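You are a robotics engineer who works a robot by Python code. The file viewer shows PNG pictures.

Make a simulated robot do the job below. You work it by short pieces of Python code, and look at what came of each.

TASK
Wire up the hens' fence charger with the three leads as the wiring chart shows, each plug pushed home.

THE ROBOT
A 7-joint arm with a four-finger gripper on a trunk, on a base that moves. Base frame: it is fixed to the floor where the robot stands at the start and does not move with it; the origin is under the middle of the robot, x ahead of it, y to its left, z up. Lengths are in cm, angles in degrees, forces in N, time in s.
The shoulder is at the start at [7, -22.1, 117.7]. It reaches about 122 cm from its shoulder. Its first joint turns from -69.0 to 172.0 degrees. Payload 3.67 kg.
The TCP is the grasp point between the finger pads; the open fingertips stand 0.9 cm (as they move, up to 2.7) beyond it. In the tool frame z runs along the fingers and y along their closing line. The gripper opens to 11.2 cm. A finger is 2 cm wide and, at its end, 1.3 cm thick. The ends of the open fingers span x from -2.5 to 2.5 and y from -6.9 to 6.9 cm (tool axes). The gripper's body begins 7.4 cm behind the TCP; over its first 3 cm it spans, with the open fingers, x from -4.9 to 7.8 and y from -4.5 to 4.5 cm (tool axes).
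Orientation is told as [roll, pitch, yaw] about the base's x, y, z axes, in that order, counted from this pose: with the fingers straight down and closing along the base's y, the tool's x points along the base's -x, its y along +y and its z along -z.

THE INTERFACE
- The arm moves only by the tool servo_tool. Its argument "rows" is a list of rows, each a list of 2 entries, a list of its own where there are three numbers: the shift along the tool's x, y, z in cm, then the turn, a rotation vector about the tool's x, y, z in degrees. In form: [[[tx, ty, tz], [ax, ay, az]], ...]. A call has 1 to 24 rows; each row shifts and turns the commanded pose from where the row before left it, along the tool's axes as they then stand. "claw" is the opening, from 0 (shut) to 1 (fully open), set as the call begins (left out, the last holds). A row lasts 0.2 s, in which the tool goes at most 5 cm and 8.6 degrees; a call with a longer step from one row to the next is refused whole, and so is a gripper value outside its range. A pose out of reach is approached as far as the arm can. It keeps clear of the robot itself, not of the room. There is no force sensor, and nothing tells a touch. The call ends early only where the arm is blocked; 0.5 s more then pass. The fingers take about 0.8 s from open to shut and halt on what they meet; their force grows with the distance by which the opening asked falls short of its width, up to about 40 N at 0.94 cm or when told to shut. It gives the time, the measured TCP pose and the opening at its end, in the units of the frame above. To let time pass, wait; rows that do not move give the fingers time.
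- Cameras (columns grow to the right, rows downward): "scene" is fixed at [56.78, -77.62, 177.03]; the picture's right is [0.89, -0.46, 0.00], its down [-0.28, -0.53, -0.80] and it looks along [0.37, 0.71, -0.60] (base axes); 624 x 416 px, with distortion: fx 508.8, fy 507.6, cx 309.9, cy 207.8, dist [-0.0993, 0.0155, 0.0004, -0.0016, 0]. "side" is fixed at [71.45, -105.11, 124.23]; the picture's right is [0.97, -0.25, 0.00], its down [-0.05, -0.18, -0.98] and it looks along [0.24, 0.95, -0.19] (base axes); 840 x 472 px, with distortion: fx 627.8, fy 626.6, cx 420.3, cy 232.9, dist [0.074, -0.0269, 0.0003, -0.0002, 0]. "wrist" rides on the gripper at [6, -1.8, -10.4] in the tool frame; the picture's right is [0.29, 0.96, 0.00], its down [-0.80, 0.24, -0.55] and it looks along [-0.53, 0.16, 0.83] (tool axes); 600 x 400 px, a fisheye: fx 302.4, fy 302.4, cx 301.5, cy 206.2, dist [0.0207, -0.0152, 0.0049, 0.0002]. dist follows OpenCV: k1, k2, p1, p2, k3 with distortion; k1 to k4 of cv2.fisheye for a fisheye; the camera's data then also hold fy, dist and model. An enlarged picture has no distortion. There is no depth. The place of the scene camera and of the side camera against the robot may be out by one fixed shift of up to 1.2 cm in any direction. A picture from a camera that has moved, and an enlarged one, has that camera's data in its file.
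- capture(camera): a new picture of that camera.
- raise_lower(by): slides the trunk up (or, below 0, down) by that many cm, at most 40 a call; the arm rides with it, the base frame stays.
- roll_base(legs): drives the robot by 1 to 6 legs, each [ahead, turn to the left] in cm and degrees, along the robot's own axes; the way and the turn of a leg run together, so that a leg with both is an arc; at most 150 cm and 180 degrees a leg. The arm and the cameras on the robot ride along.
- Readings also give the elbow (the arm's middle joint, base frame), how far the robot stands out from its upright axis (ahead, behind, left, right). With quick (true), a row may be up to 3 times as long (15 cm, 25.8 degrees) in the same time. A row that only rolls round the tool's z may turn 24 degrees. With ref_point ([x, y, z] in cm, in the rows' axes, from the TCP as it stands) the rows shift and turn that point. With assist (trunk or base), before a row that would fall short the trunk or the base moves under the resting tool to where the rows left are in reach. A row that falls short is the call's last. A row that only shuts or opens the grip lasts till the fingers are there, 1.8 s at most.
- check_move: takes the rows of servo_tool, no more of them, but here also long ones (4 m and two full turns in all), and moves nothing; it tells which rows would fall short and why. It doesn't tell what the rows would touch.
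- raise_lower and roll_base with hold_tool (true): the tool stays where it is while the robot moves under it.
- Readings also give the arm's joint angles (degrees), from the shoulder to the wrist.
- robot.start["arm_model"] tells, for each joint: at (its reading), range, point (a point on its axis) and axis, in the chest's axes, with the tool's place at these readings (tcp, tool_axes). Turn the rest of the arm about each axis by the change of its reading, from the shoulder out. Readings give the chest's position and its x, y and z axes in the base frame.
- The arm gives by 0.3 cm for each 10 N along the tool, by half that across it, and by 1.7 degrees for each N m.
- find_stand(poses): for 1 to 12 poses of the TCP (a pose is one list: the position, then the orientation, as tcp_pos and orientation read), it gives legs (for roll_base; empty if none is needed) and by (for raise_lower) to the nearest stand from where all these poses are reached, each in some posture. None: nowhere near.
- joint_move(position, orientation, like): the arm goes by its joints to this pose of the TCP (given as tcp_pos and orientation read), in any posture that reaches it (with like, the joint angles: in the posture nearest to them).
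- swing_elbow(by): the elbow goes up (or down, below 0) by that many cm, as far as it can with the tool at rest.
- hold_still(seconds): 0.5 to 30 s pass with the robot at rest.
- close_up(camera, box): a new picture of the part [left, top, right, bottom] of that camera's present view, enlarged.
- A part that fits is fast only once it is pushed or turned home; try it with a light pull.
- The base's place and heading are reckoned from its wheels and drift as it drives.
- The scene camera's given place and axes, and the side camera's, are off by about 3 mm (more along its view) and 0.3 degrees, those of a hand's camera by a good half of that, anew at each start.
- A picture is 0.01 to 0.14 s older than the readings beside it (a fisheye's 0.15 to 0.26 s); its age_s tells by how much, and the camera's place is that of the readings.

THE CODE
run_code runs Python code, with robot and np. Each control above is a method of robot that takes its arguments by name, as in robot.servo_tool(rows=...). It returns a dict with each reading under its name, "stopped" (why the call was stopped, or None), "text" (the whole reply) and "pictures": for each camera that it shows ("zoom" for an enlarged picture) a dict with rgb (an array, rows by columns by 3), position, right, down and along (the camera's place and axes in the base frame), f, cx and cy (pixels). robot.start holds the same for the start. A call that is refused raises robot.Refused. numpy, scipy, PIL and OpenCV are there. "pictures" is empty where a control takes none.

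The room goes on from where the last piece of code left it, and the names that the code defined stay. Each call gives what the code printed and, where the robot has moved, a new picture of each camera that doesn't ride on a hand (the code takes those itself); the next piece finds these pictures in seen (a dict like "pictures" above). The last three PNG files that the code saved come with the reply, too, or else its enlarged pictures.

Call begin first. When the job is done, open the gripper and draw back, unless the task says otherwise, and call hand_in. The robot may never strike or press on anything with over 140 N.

Request:
begin()

```text
The code runs in /workdir/runs/start0.
clock: 0.0
tcp_pos: [24.57, 36.49, 123.13]
orientation: [0.0, -0.1, 0.0]
opening: 11.2
joint angles: [124.1, -14.4, 104.8, 104.3, 123.1, 86.6, -57.9]
elbow: [47.35, -5.77, 146.14]
trunk travel left (down, up): [-62.5, 21.5]
robot x, y, heading: [-0.27, 0.1, 0.3]
stands out: [57.3, 28.0, 44.4, 30.3]
chest position: [0.05, -0.01, 117.68]
chest axes: [[1.0, 0.0, -0.0001], [0.0, 1.0, 0.0], [0.0001, 0.0, 1.0]]
at 0 s; pictures: scene, side
```

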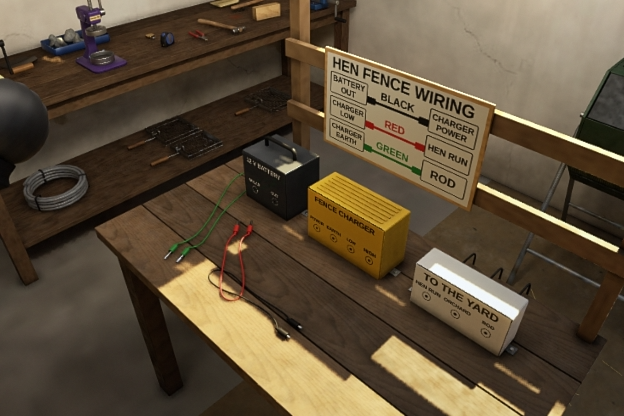

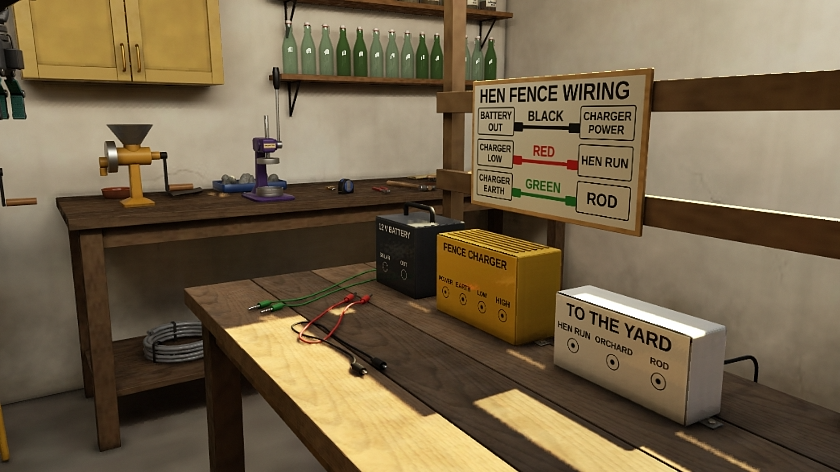

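```python
import pprint
print({k:v for k,v in robot.start.items() if k not in('pictures',)})
from PIL import Image
def save(p,name): Image.fromarray(p['rgb']).save(name)
r=robot.close_up(camera='scene',box=[150,150,330,350]); save(r['pictures']['zoom'],'a.png'); z1=r['pictures']['zoom']
print({k:v for k,v in z1.items() if k!='rgb'}, z1['rgb'].shape)
r=robot.close_up(camera='side',box=[230,250,410,390]); save(r['pictures']['zoom'],'b.png'); z2=r['pictures']['zoom']
r=robot.close_up(camera='side',box=[360,190,740,440]); save(r['pictures']['zoom'],'c.png'); z3=r['pictures']['zoom']
```

```text
{'stopped': None, 'text': 'clock: 0.0\ntcp_pos: [24.57, 36.49, 123.13]\norientation: [0.0, -0.1, 0.0]\nopening: 11.2\njoint angles: [124.1, -14.4, 104.8, 104.3, 123.1, 86.6, -57.9]\nelbow: [47.35, -5.77, 146.14]\ntrunk travel left (down, up): [-62.5, 21.5]\nrobot x, y, heading: [-0.27, 0.1, 0.3]\nstands out: [57.3, 28.0, 44.4, 30.3]\nchest position: [0.05, -0.01, 117.68]\nchest axes: [[1.0, 0.0, -0.0001], [0.0, 1.0, 0.0], [0.0001, 0.0, 1.0]]', 'clock': 0.0, 'tcp_pos': [24.57, 36.49, 123.13], 'orientation': [0.0, -0.1, 0.0], 'opening': 11.2, 'joint angles': [124.1, -14.4, 104.8, 104.3, 123.1, 86.6, -57.9], 'elbow': [47.35, -5.77, 146.14], 'trunk travel left (down, up)': [-62.5, 21.5], 'robot x, y, heading': [-0.27, 0.1, 0.3], 'stands out': [57.3, 28.0, 44.4, 30.3], 'chest position': [0.05, -0.01, 117.68], 'chest axes': [[1.0, 0.0, -0.0001], [0.0, 1.0, 0.0], [0.0001, 0.0, 1.0]], 'arm_model': {'at': [124.09, -14.38, 104.82, 104.32, 123.08, 86.56, -57.93], 'range': [[-66.0, 170.0], [-23.0, 147.0], [-147.0, 147.0], [2.0, 144.0], [-164.0, 164.0], [-115.0, 115.0], [-172.0, 172.0]], 'point': [[6.98, -13.62, 0.01], [6.98, -22.15, 0.01], [19.5, -18.28, 8.48], [47.44, -5.82, 28.53], [41.84, 8.91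, 29.61], [24.54, 36.52, 27.67], [24.54, 36.52, 22.17]], 'axis': [[0.0, -1.0, 0.0], [0.5607, 0.0, -0.828], [0.8021, 0.2483, 0.5431], [-0.4894, -0.2478, 0.8361], [-0.5299, 0.846, -0.0595], [-0.8475, -0.5308, -0.0006], [0.0002, 0.0007, -1.0]], 'slides': [False, False, False, False, False, False, False], 'tcp': [24.55, 36.53, 5.52], 'tool_axes': [[-1.0, 0.0002, -0.0002], [0.0002, 1.0, 0.0007], [0.0002, 0.0007, -1.0]]}}
{'position': array([ 56.78, -77.62, 177.03]), 'right': array([ 0.8856, -0.4645,  0.    ]), 'down': array([-0.2797, -0.5333, -0.7983]), 'along': array([ 0.3708,  0.707 , -0.6022]), 'f': 1035.2, 'cx': 456.4, 'cy': 119.0, 'age_s': 0.027} (414, 624, 3)
at 0 s; pictures: a.png, b.png, c.png
```

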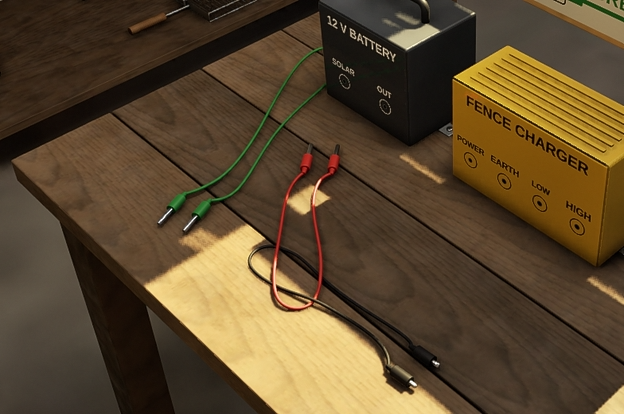

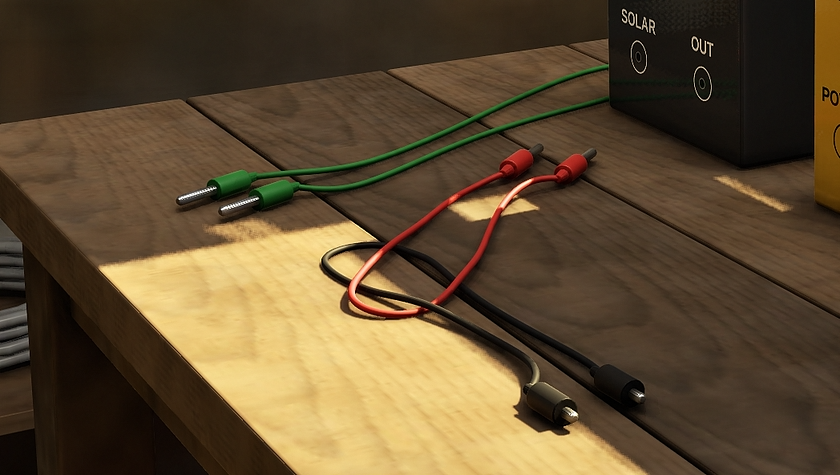

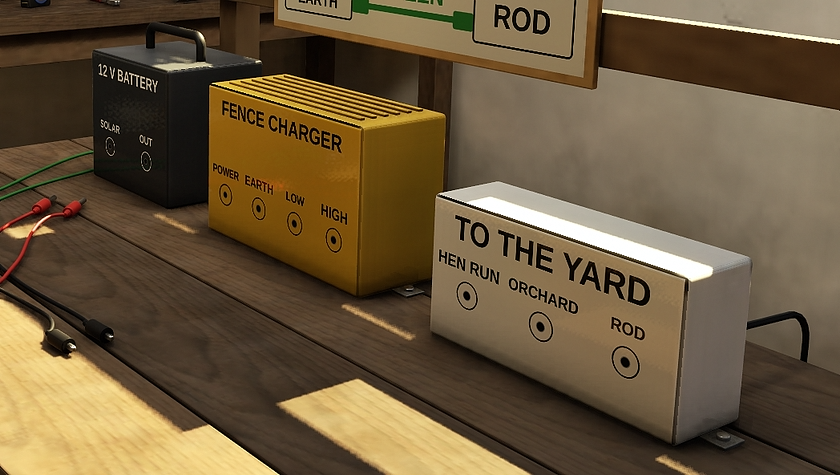

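```python
import cv2
from scipy.spatial.transform import Rotation as Rot
np.set_printoptions(precision=2,suppress=True,linewidth=150)
def ray(p,uv):
    uv=np.array(uv,float)
    fx=p['f']; fy=p.get('fy',fx)
    K=np.array([[fx,0,p['cx']],[0,fy,p['cy']],[0,0,1]])
    if p.get('dist') is not None:
        d=np.array(p['dist'],float)
        if 'fish' in str(p.get('model','')):
            n=cv2.fisheye.undistortPoints(uv.reshape(1,1,2),K,d).ravel()
        else: n=cv2.undistortPoints(uv.reshape(1,1,2),K,d).ravel()
    else: n=np.array([(uv[0]-p['cx'])/fx,(uv[1]-p['cy'])/fy])
    v=np.array(p['right'])*n[0]+np.array(p['down'])*n[1]+np.array(p['along'])
    return np.array(p['position'],float),v/np.linalg.norm(v)
def proj(p,X):
    X=np.atleast_2d(np.array(X,float))-p['position']
    c=np.stack([X@np.array(p['right']),X@np.array(p['down']),X@np.array(p['along'])],1)
    fx=p['f']; fy=p.get('fy',fx)
    K=np.array([[fx,0,p['cx']],[0,fy,p['cy']],[0,0,1]])
    if p.get('dist') is not None:
        d=np.array(p['dist'],float)
        if 'fish' in str(p.get('model','')):
            return cv2.fisheye.projectPoints(c.reshape(-1,1,3),np.zeros(3),np.zeros(3),K,d)[0].reshape(-1,2)
        return cv2.projectPoints(c,np.zeros(3),np.zeros(3),K,d)[0].reshape(-1,2)
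    return np.stack([c[:,0]/c[:,2]*fx+p['cx'],c[:,1]/c[:,2]*fy+p['cy']],1)
def tri(*obs):
    A=np.zeros((3,3));b=np.zeros(3);rs=[ray(p,uv) for p,uv in obs]
    for o,v in rs:
        M=np.eye(3)-np.outer(v,v);A+=M;b+=M@o
    X=np.linalg.solve(A,b)
    return X,[float(np.round(np.linalg.norm(np.cross(X-o,v)),2)) for o,v in rs]
def onplane(p,uv,z,ax=2):
    o,v=ray(p,uv); return o+v*(z-o[ax])/v[ax]
print({c:{k:v for k,v in p.items() if k!='rgb'} for c,p in robot.start['pictures'].items()})
print(tri((z1,(345,81)),(z2,(639,57))),'solar')
print(tri((z1,(385,106)),(z2,(703,83))),'out')
print(tri((z1,(385,106)),(z3,(146,161))),'out')
for n,a,b in [('power',(471,159),(226,195)),('earth',(504,181),(259,208)),('low',(540,203),(294,223)),('high',(577,226),(334,240))]:
    print(n,tri((z1,a),(z3,b)))
S=robot.start['pictures']['scene']
for n,a,b in [('hen',(426.5,296),(467,295)),('orch',(455.5,314),(540,326)),('rod',(486.5,333),(625,362))]:
    print(n,tri((S,a),(z3,b)))
for n,a,b in [('g1 tip',(159,224),(178,202)),('g1 back',(184,196),(252,178)),('g2 tip',(183,233),(220,212)),('g2 back',(210,202),(295,187)),('r1 tip',(311,145),(541,147)),('r1 b',(304,170),(503,172)),('r2 tip',(338,145),(594,152)),('r2 b',(332,172),(558,176)),('k1 tip',(415,385),(574,417)),('k1 b',(390,368),(532,391)),('k2 tip',(438,365),(641,398)),('k2 b',(414,349),(597,373)),('corner',(12,160),None)]:
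    if b: print(n,tri((z1,a),(z2,b)))
r=robot.capture(camera='wrist'); save(r['pictures']['wrist'],'w.png'); print({k:v for k,v in r['pictures']['wrist'].items() if k!='rgb'})
```

```text
{'scene': {'position': array([ 56.78, -77.62, 177.03]), 'right': array([ 0.89, -0.46,  0.  ]), 'down': array([-0.28, -0.53, -0.8 ]), 'along': array([ 0.37,  0.71, -0.6 ]), 'f': 508.8, 'cx': 309.9, 'cy': 207.8, 'fy': 507.6, 'dist': array([-0.1 ,  0.02,  0.  , -0.  ,  0.  ]), 'model': 'radial', 'age_s': 0.027}, 'wrist': {'position': array([ 18.51,  34.67, 133.73]), 'right': array([-0.29,  0.96,  0.  ]), 'down': array([0.8 , 0.24, 0.55]), 'along': array([ 0.53,  0.16, -0.83]), 'f': 302.4, 'cx': 301.5, 'cy': 206.2, 'fy': 302.4, 'dist': array([ 0.02, -0.02,  0.  ,  0.  ]), 'model': 'fisheye', 'age_s': 0.203}, 'side': {'position': array([  71.45, -105.11,  124.23]), 'right': array([ 0.97, -0.25,  0.  ]), 'down': array([-0.05, -0.18, -0.98]), 'along': array([ 0.24,  0.95, -0.19]), 'f': 627.8, 'cx': 420.3, 'cy': 232.9, 'fy': 626.6, 'dist': array([ 0.07, -0.03,  0.  , -0.  ,  0.  ]), 'model': 'radial', 'age_s': 0.046}}
(array([101.35,  44.91,  86.5 ]), [0.53, 0.53]) solar
(array([104.13,  36.21,  86.52]), [0.47, 0.47]) out
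(array([104.12,  36.21,  86.52]), [0.48, 0.48]) out
power (array([109.55,  19.57,  86.43]), [0.48, 0.48])
earth (array([111.28,  13.27,  86.59]), [0.38, 0.38])
low (array([113.14,   7.17,  86.65]), [0.44, 0.44])
high (array([115.21,   1.4 ,  86.47]), [0.38, 0.38])
hen (array([120.57, -15.96,  86.61]), [0.33, 0.33])
orch (array([122.97, -23.8 ,  86.66]), [0.36, 0.36])
rod (array([125.5 , -31.57,  86.63]), [0.37, 0.37])
g1 tip (array([68.49, 31.36, 82.18]), [0.51, 0.51])
g1 back (array([73.12, 35.41, 82.19]), [0.43, 0.43])
g2 tip (array([70.96, 28.06, 82.31]), [0.38, 0.38])
g2 back (array([75.85, 32.39, 82.29]), [0.48, 0.48])
r1 tip (array([92.83, 37.91, 82.18]), [0.41, 0.41])
r1 b (array([89.68, 33.  , 82.13]), [0.59, 0.59])
r2 tip (array([96.32, 36.17, 82.09]), [0.47, 0.47])
r2 b (array([92.99, 30.52, 82.33]), [0.57, 0.57])
k1 tip (array([87.34, -8.54, 82.17]), [0.39, 0.39])
k1 b (array([85.8 , -5.1 , 82.28]), [0.39, 0.39])
k2 tip (array([90.91, -7.25, 82.25]), [0.39, 0.39])
k2 b (array([89.35, -4.01, 82.46]), [0.45, 0.45])
{'position': array([ 18.51,  34.67, 133.73]), 'right': array([-0.29,  0.96,  0.  ]), 'down': array([0.8 , 0.24, 0.55]), 'along': array([ 0.53,  0.16, -0.83]), 'f': 302.4, 'cx': 301.5, 'cy': 206.2, 'fy': 302.4, 'dist': array([ 0.02, -0.02,  0.  ,  0.  ]), 'model': 'fisheye', 'age_s': 0.203}
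at 0 s; pictures: w.png
```

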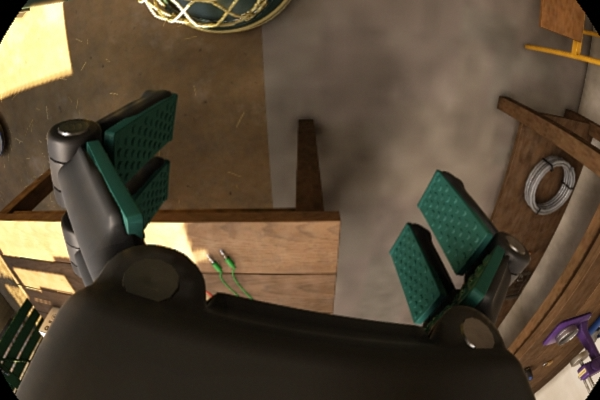

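```python
D=robot.start['pictures']['side']
a=np.radians(17.5); U=np.array([np.cos(a),np.sin(a),0]); V=np.array([-np.sin(a),np.cos(a),0])
def uvz(X): return np.array([X@U,X@V,X[2]])
for n,o in [('chg TL',((z1,(453,78)),(z3,(209,85)))),('chg BR',((z1,(598,265)),(z3,(361,296)))),('chg TR',((z1,(610,165)),(z3,(361,124)))),('bat TL',((S,(242,151)),(z3,(93,51)))),('bat BR',((z1,(409,145)),(z3,(167,207)))),('bat BL',((z1,(326,92)),(z3,(95,174)))),('yard TL',((S,(416,262)),(z3,(436,197)))),('yard BR',((S,(499,355)),(z3,(675,444)))),('chart BR',((S,(470,210)),(D,(641,236)))),('chart TL',((S,(325,47)),(D,(474,79)))),('corner',((z1,(12,160)),(D,(185,289))))]:
    X,e=tri(*o); print(n,X,uvz(X),e)
for n,X in dict(solar=[101.35,44.91,86.5],out=[104.12,36.21,86.5],power=[109.55,19.57,86.5],earth=[111.28,13.27,86.5],low=[113.14,7.17,86.5],high=[115.21,1.4,86.5],hen=[120.57,-15.96,86.5],rod=[125.5,-31.57,86.5]).items(): print(n,uvz(np.array(X)))
for uv in [(12,160),(146,286),(270,413)]: print(uvz(onplane(z1,uv,81.3)))
r=robot.close_up(camera='side',box=[0,0,120,140]); save(r['pictures']['zoom'],'a.png')
r=robot.close_up(camera='side',box=[240,285,320,330]); save(r['pictures']['zoom'],'b.png'); z4=r['pictures']['zoom']
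r=robot.close_up(camera='side',box=[430,265,520,325]); save(r['pictures']['zoom'],'c.png'); z5=r['pictures']['zoom']
```

```text
chg TL [108.35  22.6   98.55] [110.13 -11.03  98.55] [0.48, 0.48]
chg BR [116.84  -1.78  81.6 ] [110.9  -36.83  81.6 ] [0.31, 0.31]
chg TR [116.04  -2.67  99.19] [109.87 -37.44  99.19] [0.44, 0.44]
bat TL [99.86 49.26 98.47] [110.05  16.96  98.47] [0.36, 0.36]
bat BR [105.71  31.68  81.77] [110.34  -1.57  81.77] [0.5, 0.5]
bat BL [100.21  50.59  81.29] [110.78  18.11  81.29] [0.43, 0.43]
yard TL [119.78 -11.09  94.13] [110.9  -46.59  94.13] [0.39, 0.39]
yard BR [127.54 -35.24  81.53] [111.04 -71.97  81.53] [0.34, 0.34]
chart BR [136.11  -9.51 102.95] [126.95 -50.   102.95] [0.28, 0.28]
chart TL [120.22  35.15 131.73] [125.22  -2.63 131.73] [0.15, 0.15]
corner [53.21 56.09 81.14] [67.61 37.49 81.14] [0.5, 0.5]
solar [110.16  12.35  86.5 ]
out [110.19   3.22  86.5 ]
power [110.36 -14.28  86.5 ]
earth [110.12 -20.81  86.5 ]
low [110.06 -27.18  86.5 ]
high [110.3  -33.31  86.5 ]
hen [110.19 -51.48  86.5 ]
rod [110.2  -67.85  86.5 ]
[68.07 37.35 81.3 ]
[68.26  1.48 81.3 ]
[ 67.54 -25.28  81.3 ]
at 0 s; pictures: a.png, b.png, c.png
```

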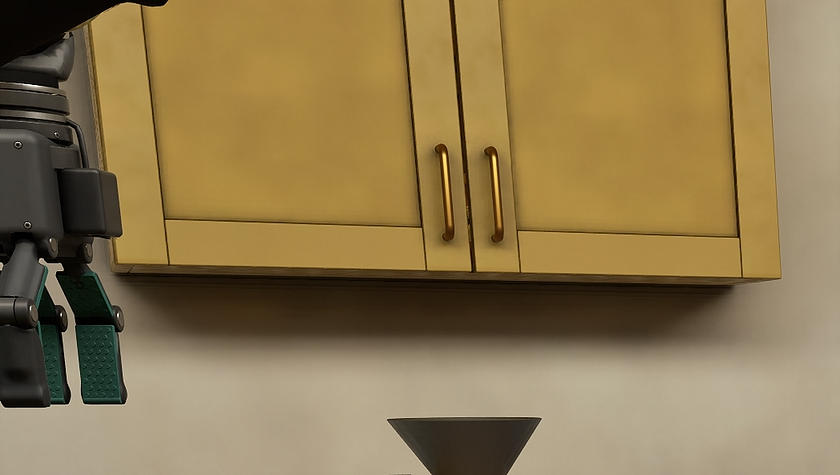

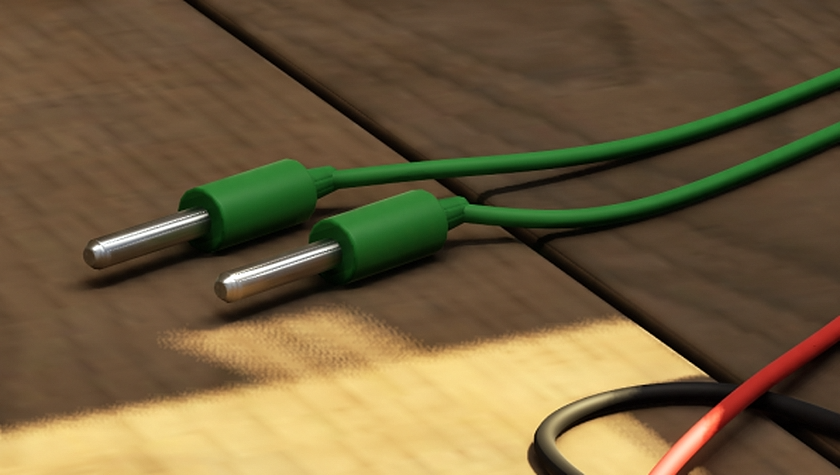

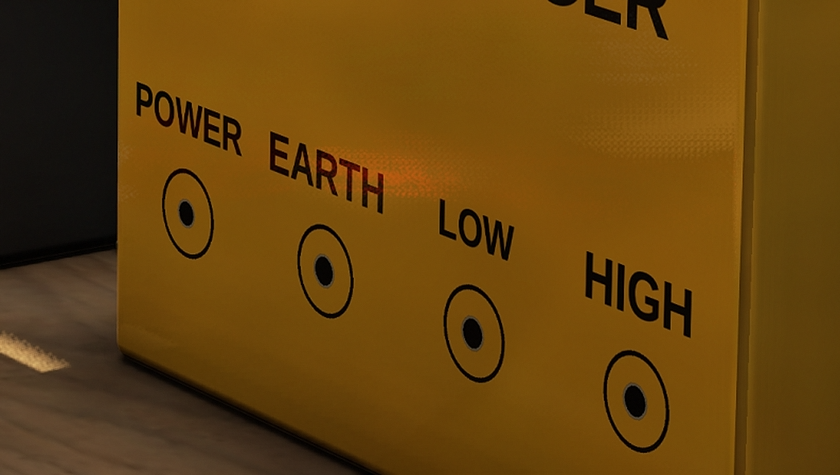

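```python
r=robot.roll_base(legs=[[0,17.2],[28,0]]); print(r['text'])
R0=np.diag([-1.,1,-1])
def Rof(o): return Rot.from_euler('xyz',o,degrees=True).as_matrix()@R0
def oof(R): return Rot.from_matrix(R@R0.T).as_euler('xyz',degrees=True)
last=r
w=robot.capture(camera='wrist')['pictures']['wrist']; save(w,'w.png')
```

```text
clock: 3.4
tcp_pos: [39.73, 50.24, 123.28]
orientation: [0.1, 0.0, 16.6]
opening: 11.2
joint angles: [124.1, -14.4, 104.8, 104.3, 123.1, 86.6, -57.9]
elbow: [74.0, 16.26, 146.03]
trunk travel left (down, up): [-62.5, 21.5]
robot x, y, heading: [26.98, 8.4, 16.4]
stands out: [57.3, 28.0, 44.4, 30.3]
chest position: [26.8, 8.17, 117.67]
chest axes: [[0.9578, 0.2875, 0.0002], [-0.2875, 0.9578, 0.0], [-0.0002, 0.0, 1.0]]
at 3 s; pictures: scene, side, w.png
```

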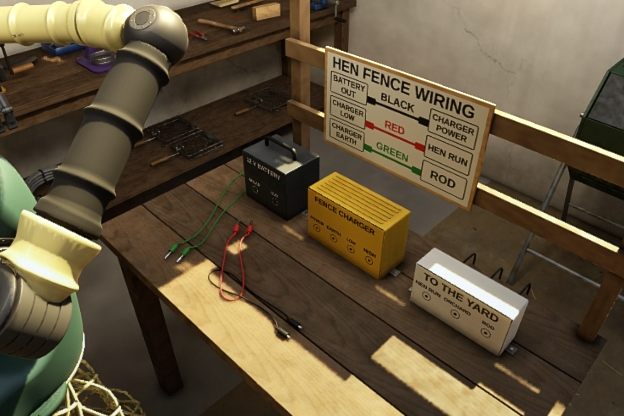

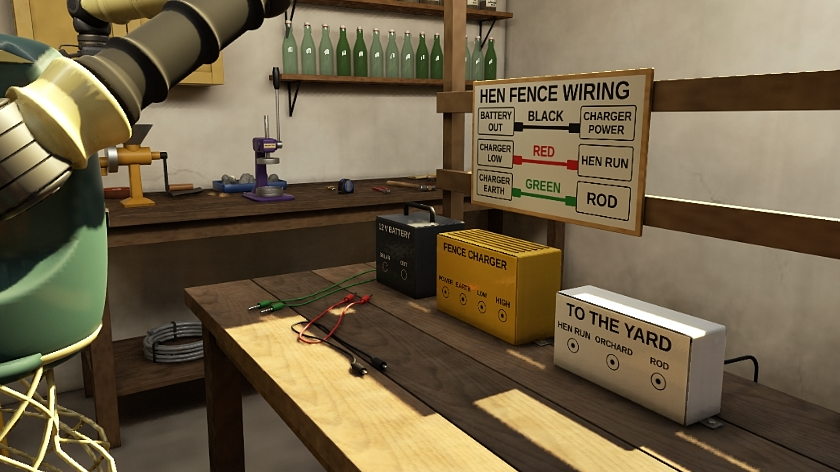

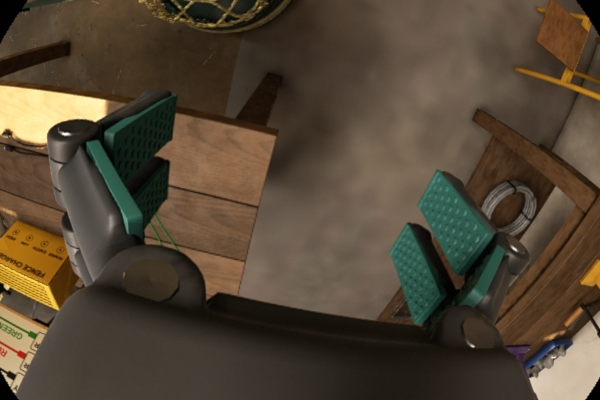

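```python
def W(u,v,z): return U*u+V*v+np.array([0,0,z])
def pose(): return np.array(last['tcp_pos'],float),Rof(last['orientation'])
def mkrows(p0,Ra,p1,Rb,step=4.5,rstep=8):
    rv=Rot.from_matrix(Ra.T@Rb).as_rotvec(degrees=True)
    n=int(max(1,np.ceil(np.linalg.norm(p1-p0)/step),np.ceil(np.linalg.norm(rv)/rstep)))
    d=(p1-p0)/n; dr=rv/n; R=Ra.copy(); rows=[]
    for i in range(n):
        rows.append([[float(x) for x in R.T@d],[float(x) for x in dr]])
        R=R@Rot.from_rotvec(dr,degrees=True).as_matrix()
    return rows
def show():
    p,R=pose(); print('uvz',uvz(p),'ori',last['orientation'],'open',last['opening'],'J',last['joint angles'],'elb',uvz(np.array(last['elbow'])),'stop',last['stopped'])
def send(rows,claw=None):
    global last
    for i in range(0,len(rows),24):
        kw=dict(rows=rows[i:i+24])
        if claw is not None: kw['claw']=claw
        last=robot.servo_tool(**kw)
        if last['stopped']: print('STOPPED',last['text']); return False
    return True
def goto(p1,Rb=None,claw=None,step=4.5,rstep=8,quiet=False):
    p0,Ra=pose()
    if Rb is None: Rb=Ra
    ok=send(mkrows(p0,Ra,np.array(p1,float),Rb,step,rstep),claw)
    if not quiet: show()
    return ok
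def wrist(name='w.png'):
    p=robot.capture(camera='wrist')['pictures']['wrist']
    if name: save(p,name)
    return p
def zoom(cam,box,name=None):
    p=robot.close_up(camera=cam,box=[float(b) for b in box])['pictures']['zoom']
    if name: save(p,name)
    return p
Rd=Rof([0,0,17.5])
p0,Ra=pose()
print(robot.check_move(rows=mkrows(p0,Ra,W(85,5,112),Rd))['text'])
goto(W(75,15,118),Rd)
goto(W(85,5,110),Rd)
print(last['text'])
w1=wrist()
```

```text
every row is in reach
uvz [ 75.13  15.05 117.71] ori [0.1, -0.1, 17.7] open 11.2 J [112.4, 14.6, 96.5, 115.8, 114.6, 91.0, -78.3] elb [ 81.83 -32.52 137.52] stop None
uvz [ 84.89   4.92 110.26] ori [-0.1, 0.3, 17.3] open 11.2 J [105.6, 26.4, 90.8, 116.1, 106.3, 90.8, -90.7] elb [ 80.79 -43.23 130.81] stop None
clock: 6.7
tcp_pos: [79.48, 30.22, 110.26]
orientation: [-0.1, 0.3, 17.3]
opening: 11.2
joint angles: [105.6, 26.4, 90.8, 116.1, 106.3, 90.8, -90.7]
elbow: [90.05, -16.94, 130.81]
joints allow a turn about the tool's z of: [300.0, -80.0]
trunk travel left (down, up): [-62.5, 21.5]
robot x, y, heading: [26.95, 8.39, 16.4]
stands out: [63.9, 28.0, 30.0, 49.2]
chest position: [26.69, 8.19, 117.7]
chest axes: [[0.9577, 0.2876, -0.0001], [-0.2876, 0.9577, 0.0], [0.0001, 0.0, 1.0]]
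at 7 s; pictures: scene, side, w.png
```

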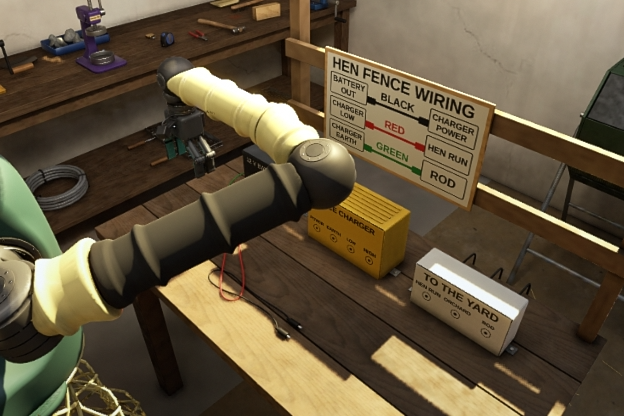

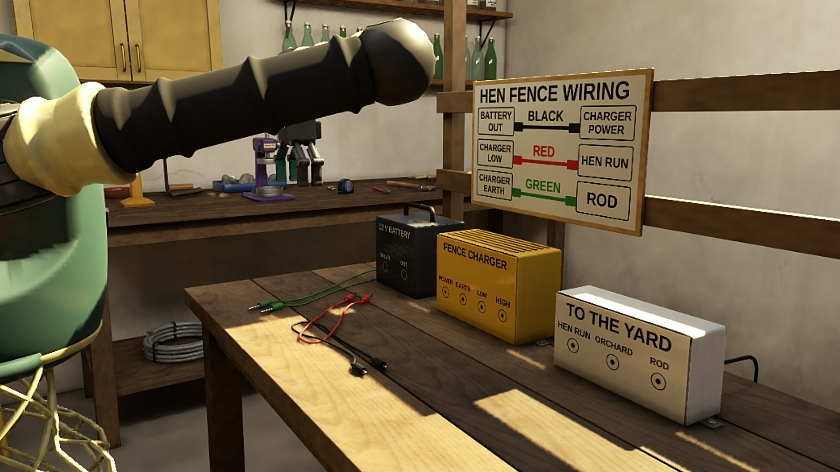

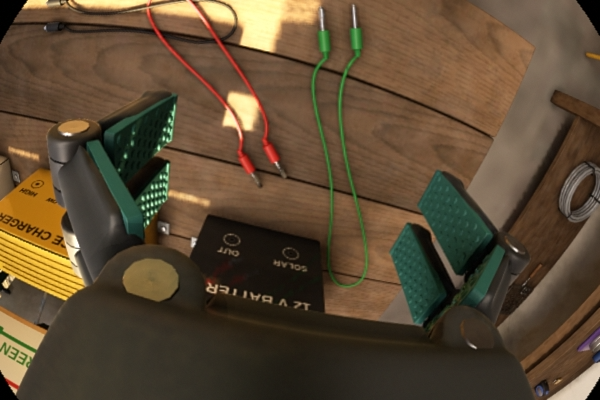

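```python
goto(W(76,-12,102),Rd)
w2=wrist('w2.png')
goto(W(85,-45,100),Rd,claw=0.16)
w3=wrist('w3.png')
p,R=pose()
c=proj(D,p+[0,0,8])[0]; print(c)
zs=zoom('side',[c[0]-160,c[1]-130,c[0]+160,c[1]+110],'a.png')
print(proj(zs,p),proj(zs,p+U*5),proj(zs,p+[0,0,5]))
```

```text
uvz [ 76.03 -12.03 101.96] ori [0.0, -0.3, 17.9] open 11.2 J [102.4, 49.0, 86.5, 137.7, 99.3, 88.0, -92.8] elb [ 70.25 -59.8  125.13] stop None
uvz [ 84.89 -45.32 100.03] ori [0.3, 0.0, 17.5] open 1.81 J [104.5, 80.5, 80.5, 121.4, 94.8, 92.7, -139.9] elb [ 45.63 -73.46 119.64] stop None
[425.01 225.21]
[[419.87 361.53]] [[474.58 352.67]] [[419.97 296.45]]
at 10 s; pictures: scene, side, w2.png, w3.png, a.png
```

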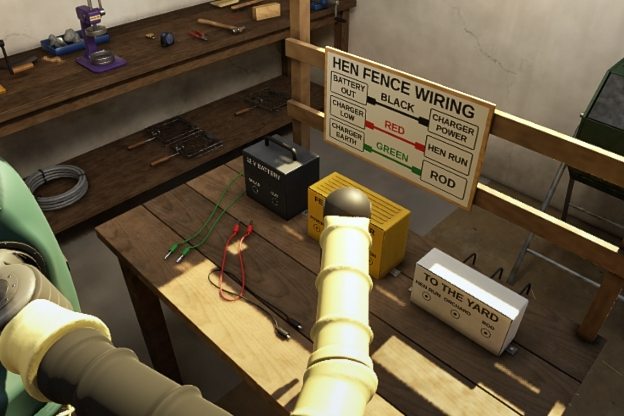

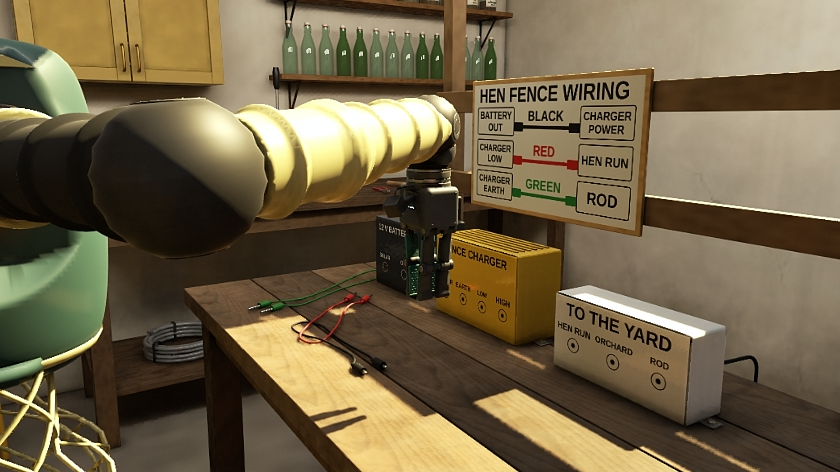

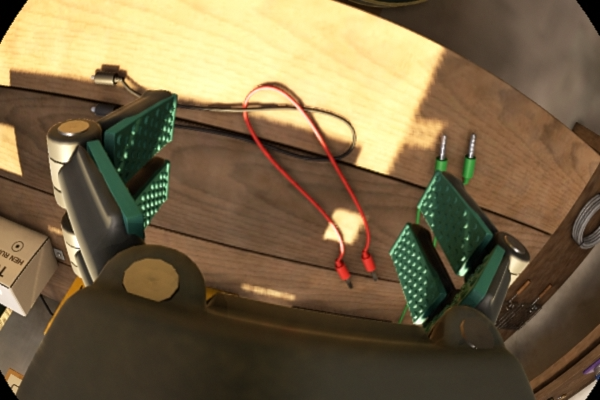

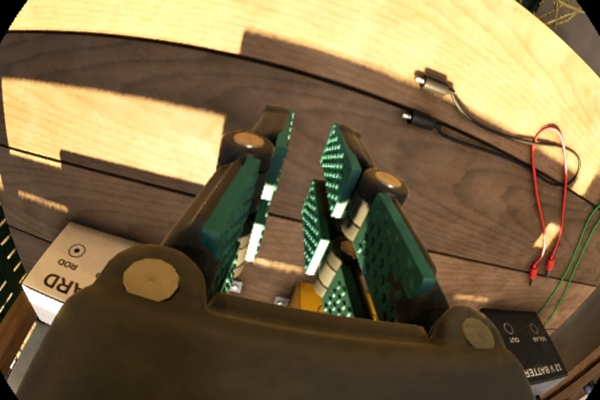

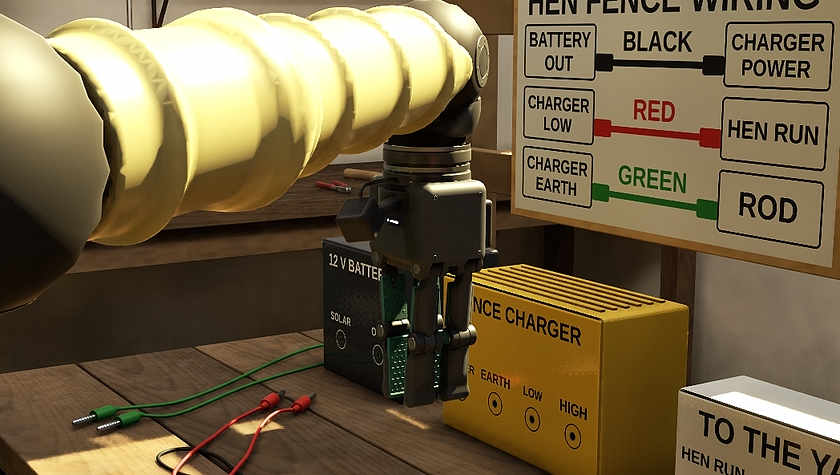

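```python
from PIL import ImageDraw
p,R=pose(); d=p-D['position']; yaw=np.degrees(np.arctan2(d[1],d[0]))-90; print(yaw)
goto(W(85,-45,104),Rof([0,0,yaw]))
p,R=pose()
c=proj(D,p+[0,0,7])[0]; print(c)
zs=zoom('side',[c[0]-80,c[1]-85,c[0]+80,c[1]+85])
im=Image.fromarray(zs['rgb']).resize((zs['rgb'].shape[1]*2,zs['rgb'].shape[0]*2),Image.LANCZOS); dr=ImageDraw.Draw(im)
for x in range(-6,11,2):
    for z in range(-16,5,2):
        q=proj(zs,p+R@np.array([x,0,z]))[0]*2
        dr.ellipse([q[0]-2,q[1]-2,q[0]+2,q[1]+2],fill=(255,0,0) if (x==0 or z==0) else (0,255,255))
im.crop((400,0,1300,950)).save('a.png')
```

```text
-14.826119680722385
uvz [ 85.05 -44.69 104.11] ori [-0.2, -0.1, -15.0] open 1.81 J [106.1, 79.5, 82.3, 121.1, 96.6, 95.7, -106.5] elb [ 46.44 -72.93 121.37] stop None
[423.66 203.8 ]
at 12 s; pictures: scene, side, a.png
```

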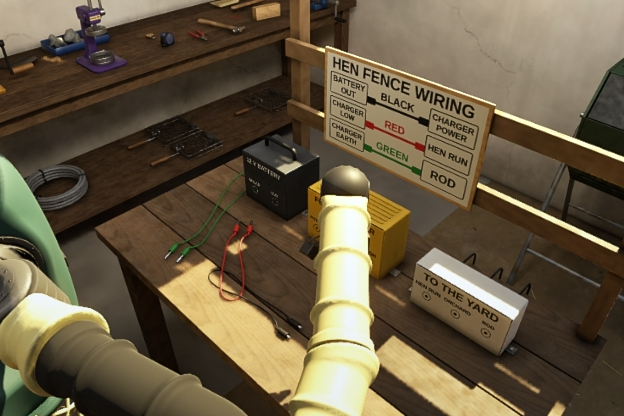

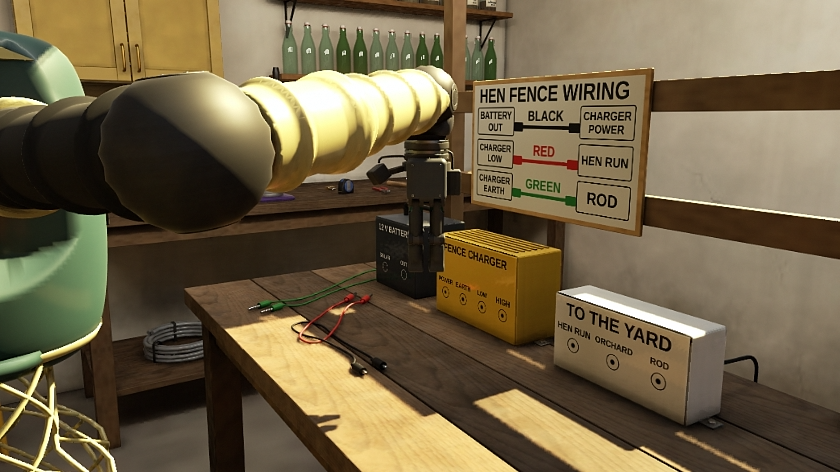

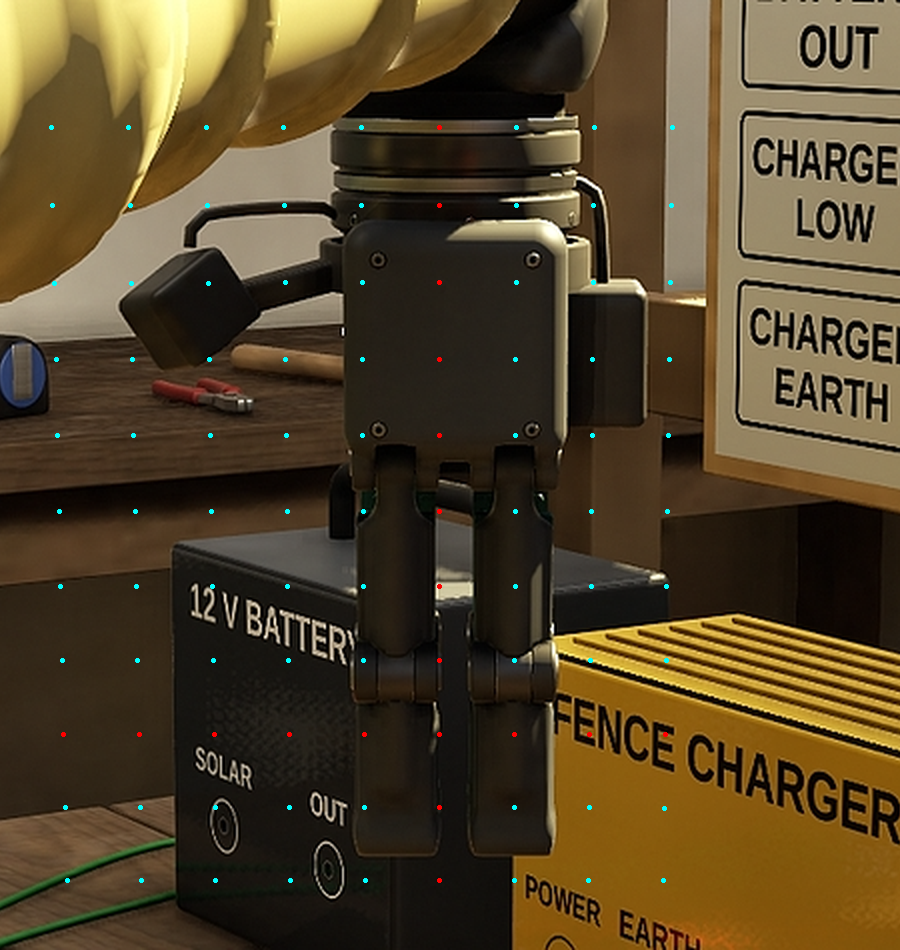

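```python
goto(W(70,-16,100),Rd,claw=1)
w4=wrist('w.png')
za=zoom('wrist',[150,30,450,230],'a.png')
zb=zoom('side',[280,310,360,355],'b.png')
```

```text
uvz [ 72.34 -20.5  100.53] ori [-0.3, 0.3, 12.2] open 11.16 J [105.5, 61.8, 81.9, 143.7, 99.1, 87.8, -94.3] elb [ 60.83 -67.15 123.98] stop None
at 14 s; pictures: scene, side, w.png, a.png, b.png
```

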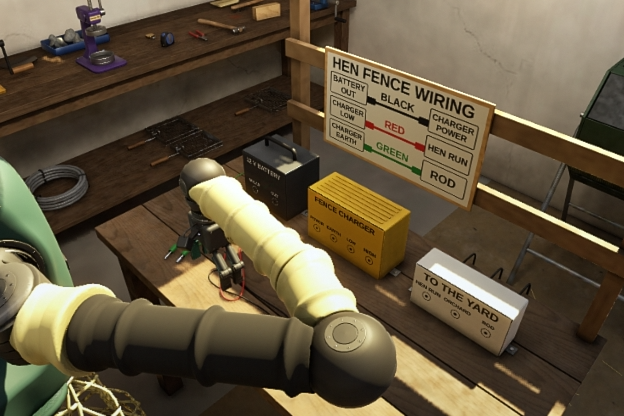

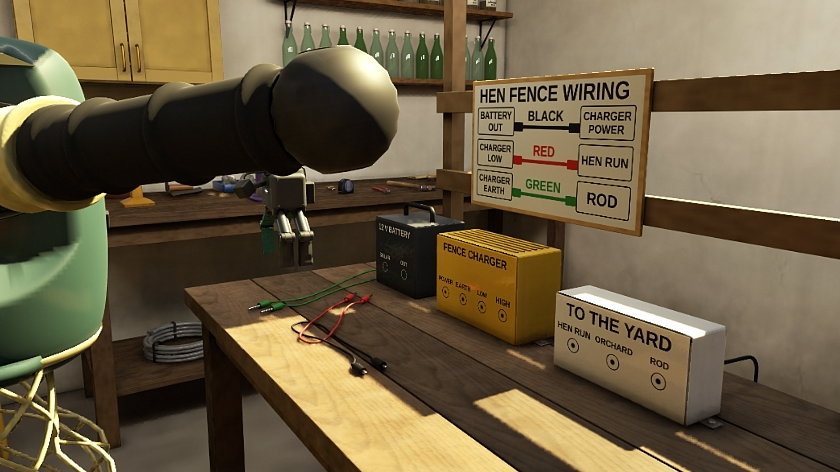

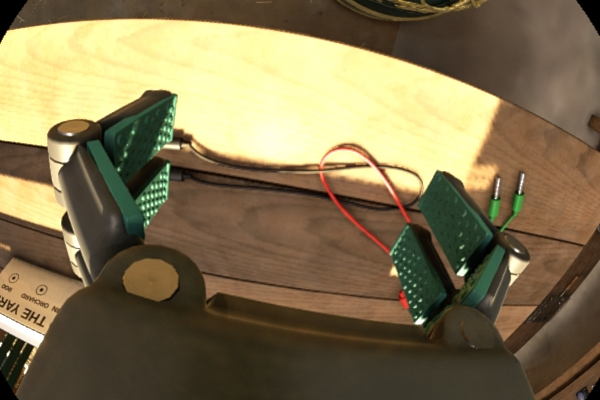

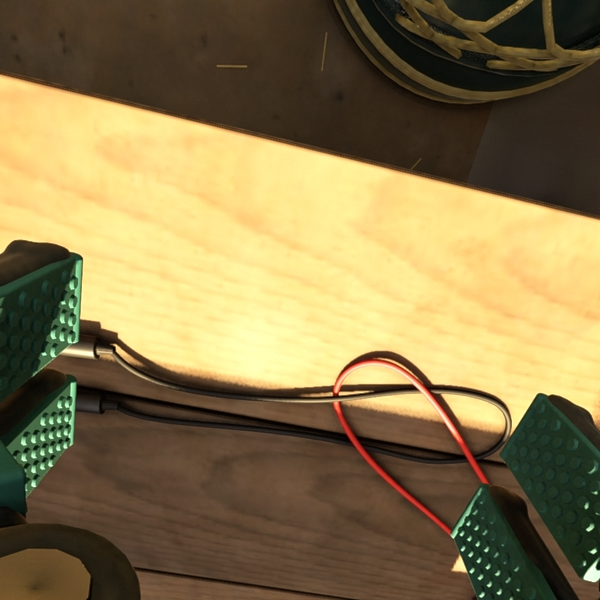

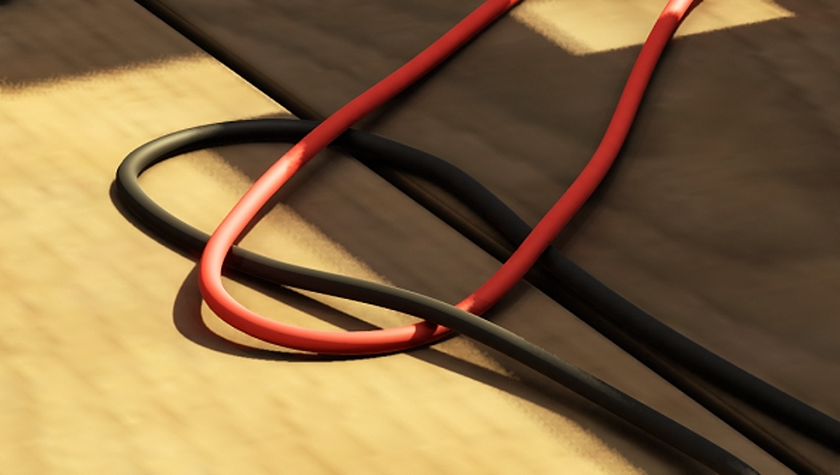

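```python
print(last['text'])
def send(rows,claw=None):
    global last
    for i in range(0,len(rows),24):
        kw=dict(rows=rows[i:i+24])
        if claw is not None: kw['claw']=claw
        last=robot.servo_tool(**kw)
        if last['stopped'] or 'short' in last['text']: print('STOPPED',last['text']); return False
    return True
def wz(X,half=40,name=None):
    w=wrist(None); c=proj(w,X)[0]
    c=np.clip(c,[half,half],[600-half,400-half])
    return zoom('wrist',[c[0]-half,c[1]-half,c[0]+half,c[1]+half],name)
goto(W(92,1,94),Rof([0,0,57]))
wa=wrist('w.png'); za=wz([92.5,34,82.2],75,'a.png')
goto(W(97,-3,94),Rof([0,0,100]))
wb=wrist(None); zb=wz([92.5,34,82.2],75,'b.png')
```

```text
clock: 14.3
tcp_pos: [75.16, 2.2, 100.53]
orientation: [-0.3, 0.3, 12.2]
opening: 11.16
joint angles: [105.5, 61.8, 81.9, 143.7, 99.1, 87.8, -94.3]
elbow: [78.21, -45.75, 123.98]
out of reach, approached as far as the arm can: row 7 (row 7: joint 4 at its end (1 is at the shoulder); short by 1.1 cm and 1.0 degrees)
joints allow a turn about the tool's z of: [270.0, -70.0]
trunk travel left (down, up): [-62.5, 21.5]
robot x, y, heading: [26.95, 8.39, 16.4]
stands out: [49.8, 28.0, 30.0, 74.3]
chest position: [26.62, 8.16, 117.36]
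chest axes: [[0.9578, 0.2874, -0.0002], [-0.2874, 0.9578, 0.0003], [0.0002, -0.0003, 1.0]]
uvz [92.12  1.18 94.  ] ori [-0.1, 0.2, 57.0] open 11.16 J [96.9, 29.1, 80.8, 111.8, 93.6, 82.7, -138.4] elb [ 81.35 -45.15 122.19] stop None
STOPPED clock: 17.8
tcp_pos: [91.5, 27.12, 93.94]
orientation: [0.1, 0.0, 86.1]
opening: 11.16
joint angles: [94.7, 31.7, 84.1, 108.8, 92.8, 85.4, -172.5]
elbow: [90.86, -21.08, 119.61]
out of reach, approached as far as the arm can: row 5 (row 5: joint 7 at its end (1 is at the shoulder); short by 1.0 cm and 7.0 degrees)
joints allow a turn about the tool's z of: [340.0, 0.0]
trunk travel left (down, up): [-62.0, 22.0]
robot x, y, heading: [26.95, 8.39, 16.4]
stands out: [75.6, 28.0, 30.0, 54.2]
chest position: [26.82, 8.21, 116.38]
chest axes: [[0.9578, 0.2875, -0.0005], [-0.2875, 0.9578, 0.0005], [0.0006, -0.0004, 1.0]]
uvz [95.42 -1.65 93.94] ori [0.1, 0.0, 86.1] open 11.16 J [94.7, 31.7, 84.1, 108.8, 92.8, 85.4, -172.5] elb [ 80.32 -47.43 119.61] stop None
at 18 s; pictures: scene, side, w.png, a.png, b.png
```

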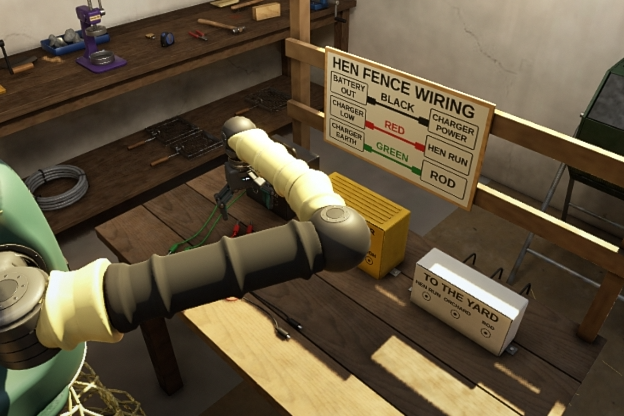

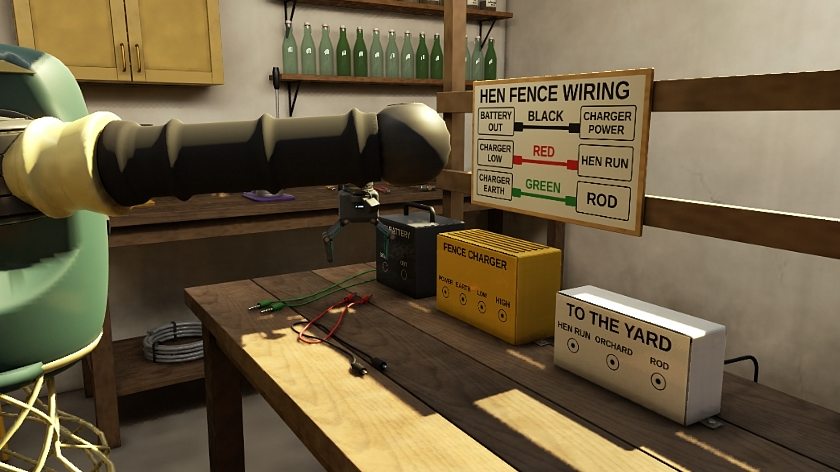

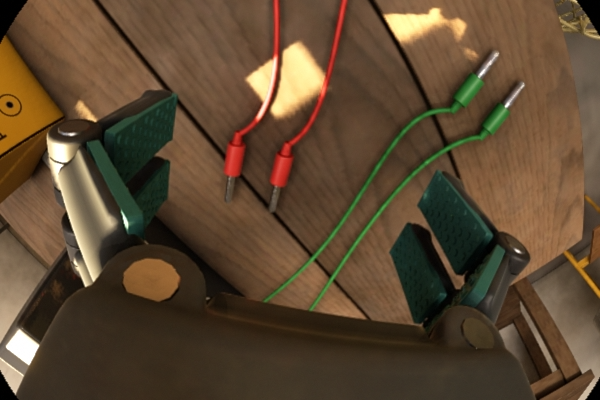

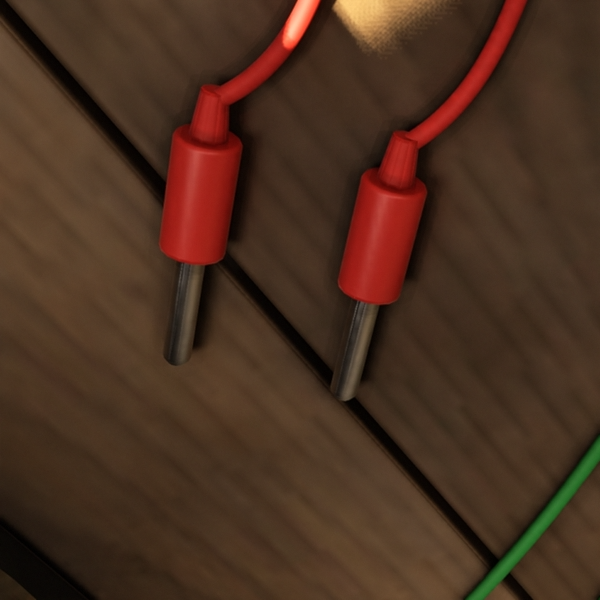

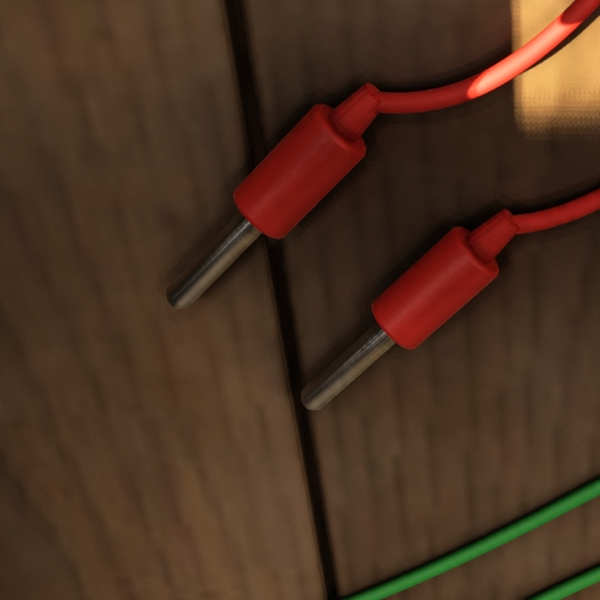

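```python
goto(W(91,10,93),Rof([0,0,5]))
zc=wz([92.5,34,82.2],75,'a.png')
for n,a_,b_ in [('r1tip',(343,398),(311,403)),('r1end',(405,134),(508,216)),('r2tip',(176,361),(174,301)),('r2end',(211,89),(374,90))]:
    X,e=tri((za,a_),(zb,b_)); print(n,X,uvz(X),e,proj(zc,X))
```

```text
uvz [91.04  9.96 93.05] ori [0.1, -0.2, 5.3] open 11.16 J [92.2, 20.0, 84.2, 107.5, 90.2, 84.5, -81.0] elb [ 84.57 -37.62 119.77] stop None
r1tip [92.13 35.39 83.98] [98.5   6.04 83.98] [0.05, 0.05] [[375.07 354.84]]
r1end [89.03 30.12 83.73] [93.97  1.95 83.73] [0.03, 0.03] [[157.74 142.06]]
r2tip [95.33 33.56 83.84] [101.01   3.34  83.84] [0.04, 0.04] [[259.8  434.41]]
r2end [92.17 28.12 84.07] [96.36 -0.9  84.07] [0.01, 0.01] [[ 25.59 248.92]]
at 20 s; pictures: scene, side, a.png
```

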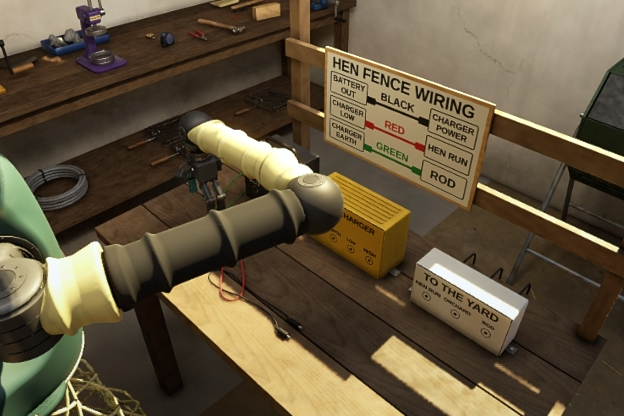

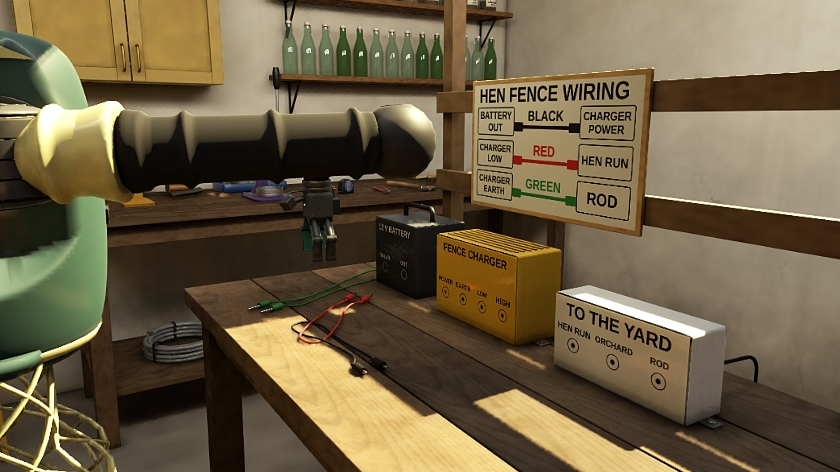

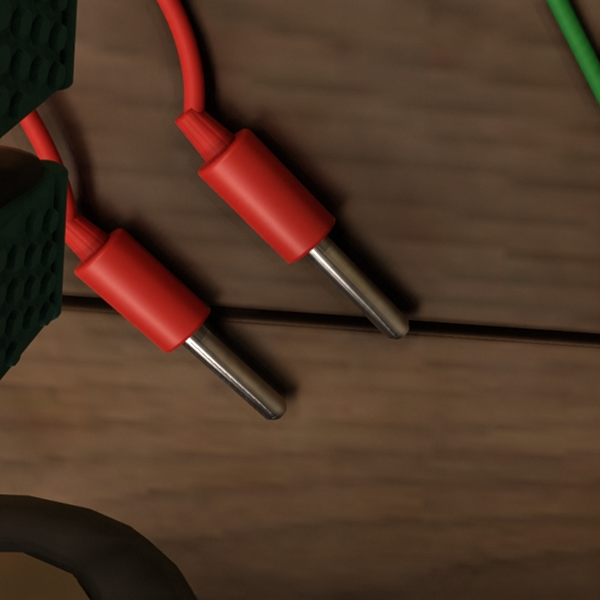

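```python
pts={}
for n,a_,b_,c_ in [('r1tip',(343,398),(311,403),(402,333)),('r1end',(405,136),(508,216),(186,118)),('r2tip',(176,361),(174,301),(279,413)),('r2end',(211,91),(374,90),(71,223))]:
    X,e=tri((za,a_),(zb,b_),(zc,c_)); pts[n]=X; print(n,X,uvz(X),e)
for k in ('r1','r2'):
    d=pts[k+'tip']-pts[k+'end']; print(np.linalg.norm(d),np.degrees(np.arctan2(d[1],d[0])))
PL=dict(Lp=2.8,Lb=2.8,Lr=1.0,rb=0.9,rp=0.35)
def circ(C,d,r,n=40):
    e1=np.cross(d,[0,0,1.]); e1/=np.linalg.norm(e1); e2=np.cross(d,e1); t=np.linspace(0,2*np.pi,n)
    return C+r*(np.outer(np.cos(t),e1)+np.outer(np.sin(t),e2))
def drawplug(p,tip,d,im=None,col=(0,255,255)):
    im=p['rgb'].copy() if im is None else im
    for s,r in [(0,.22),(.13,PL['rp']),(PL['Lp'],PL['rp']),(PL['Lp'],PL['rb']),(PL['Lp']+PL['Lb'],PL['rb']),(PL['Lp']+PL['Lb']+PL['Lr'],.28)]:
        q=proj(p,circ(tip-d*s,d,r)); cv2.polylines(im,[np.round(q*16).astype(np.int32)],True,col,1,cv2.LINE_AA,4)
    return im
ims=[]
for p in (za,zb,zc):
    im=None
    for k in ('r1','r2'):
        d=pts[k+'tip']-pts[k+'end']; d/=np.linalg.norm(d); im=drawplug(p,pts[k+'tip'],d,im)
    ims.append(im[50:450,50:550])
Image.fromarray(np.vstack(ims)).save('a.png')
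```

```text
r1tip [92.16 35.88 83.14] [98.69  6.51 83.14] [0.23, 0.08, 0.19]
r1end [88.95 30.42 82.92] [93.98  2.26 82.92] [0.21, 0.1, 0.18]
r2tip [95.44 33.88 83.13] [101.21   3.61  83.13] [0.22, 0.06, 0.23]
r2end [92.27 28.51 82.83] [96.57 -0.55 82.83] [0.29, 0.15, 0.17]
6.33748412166553 59.561149994583445
6.242552103762988 59.45572066520689
at 20 s; pictures: a.png
```

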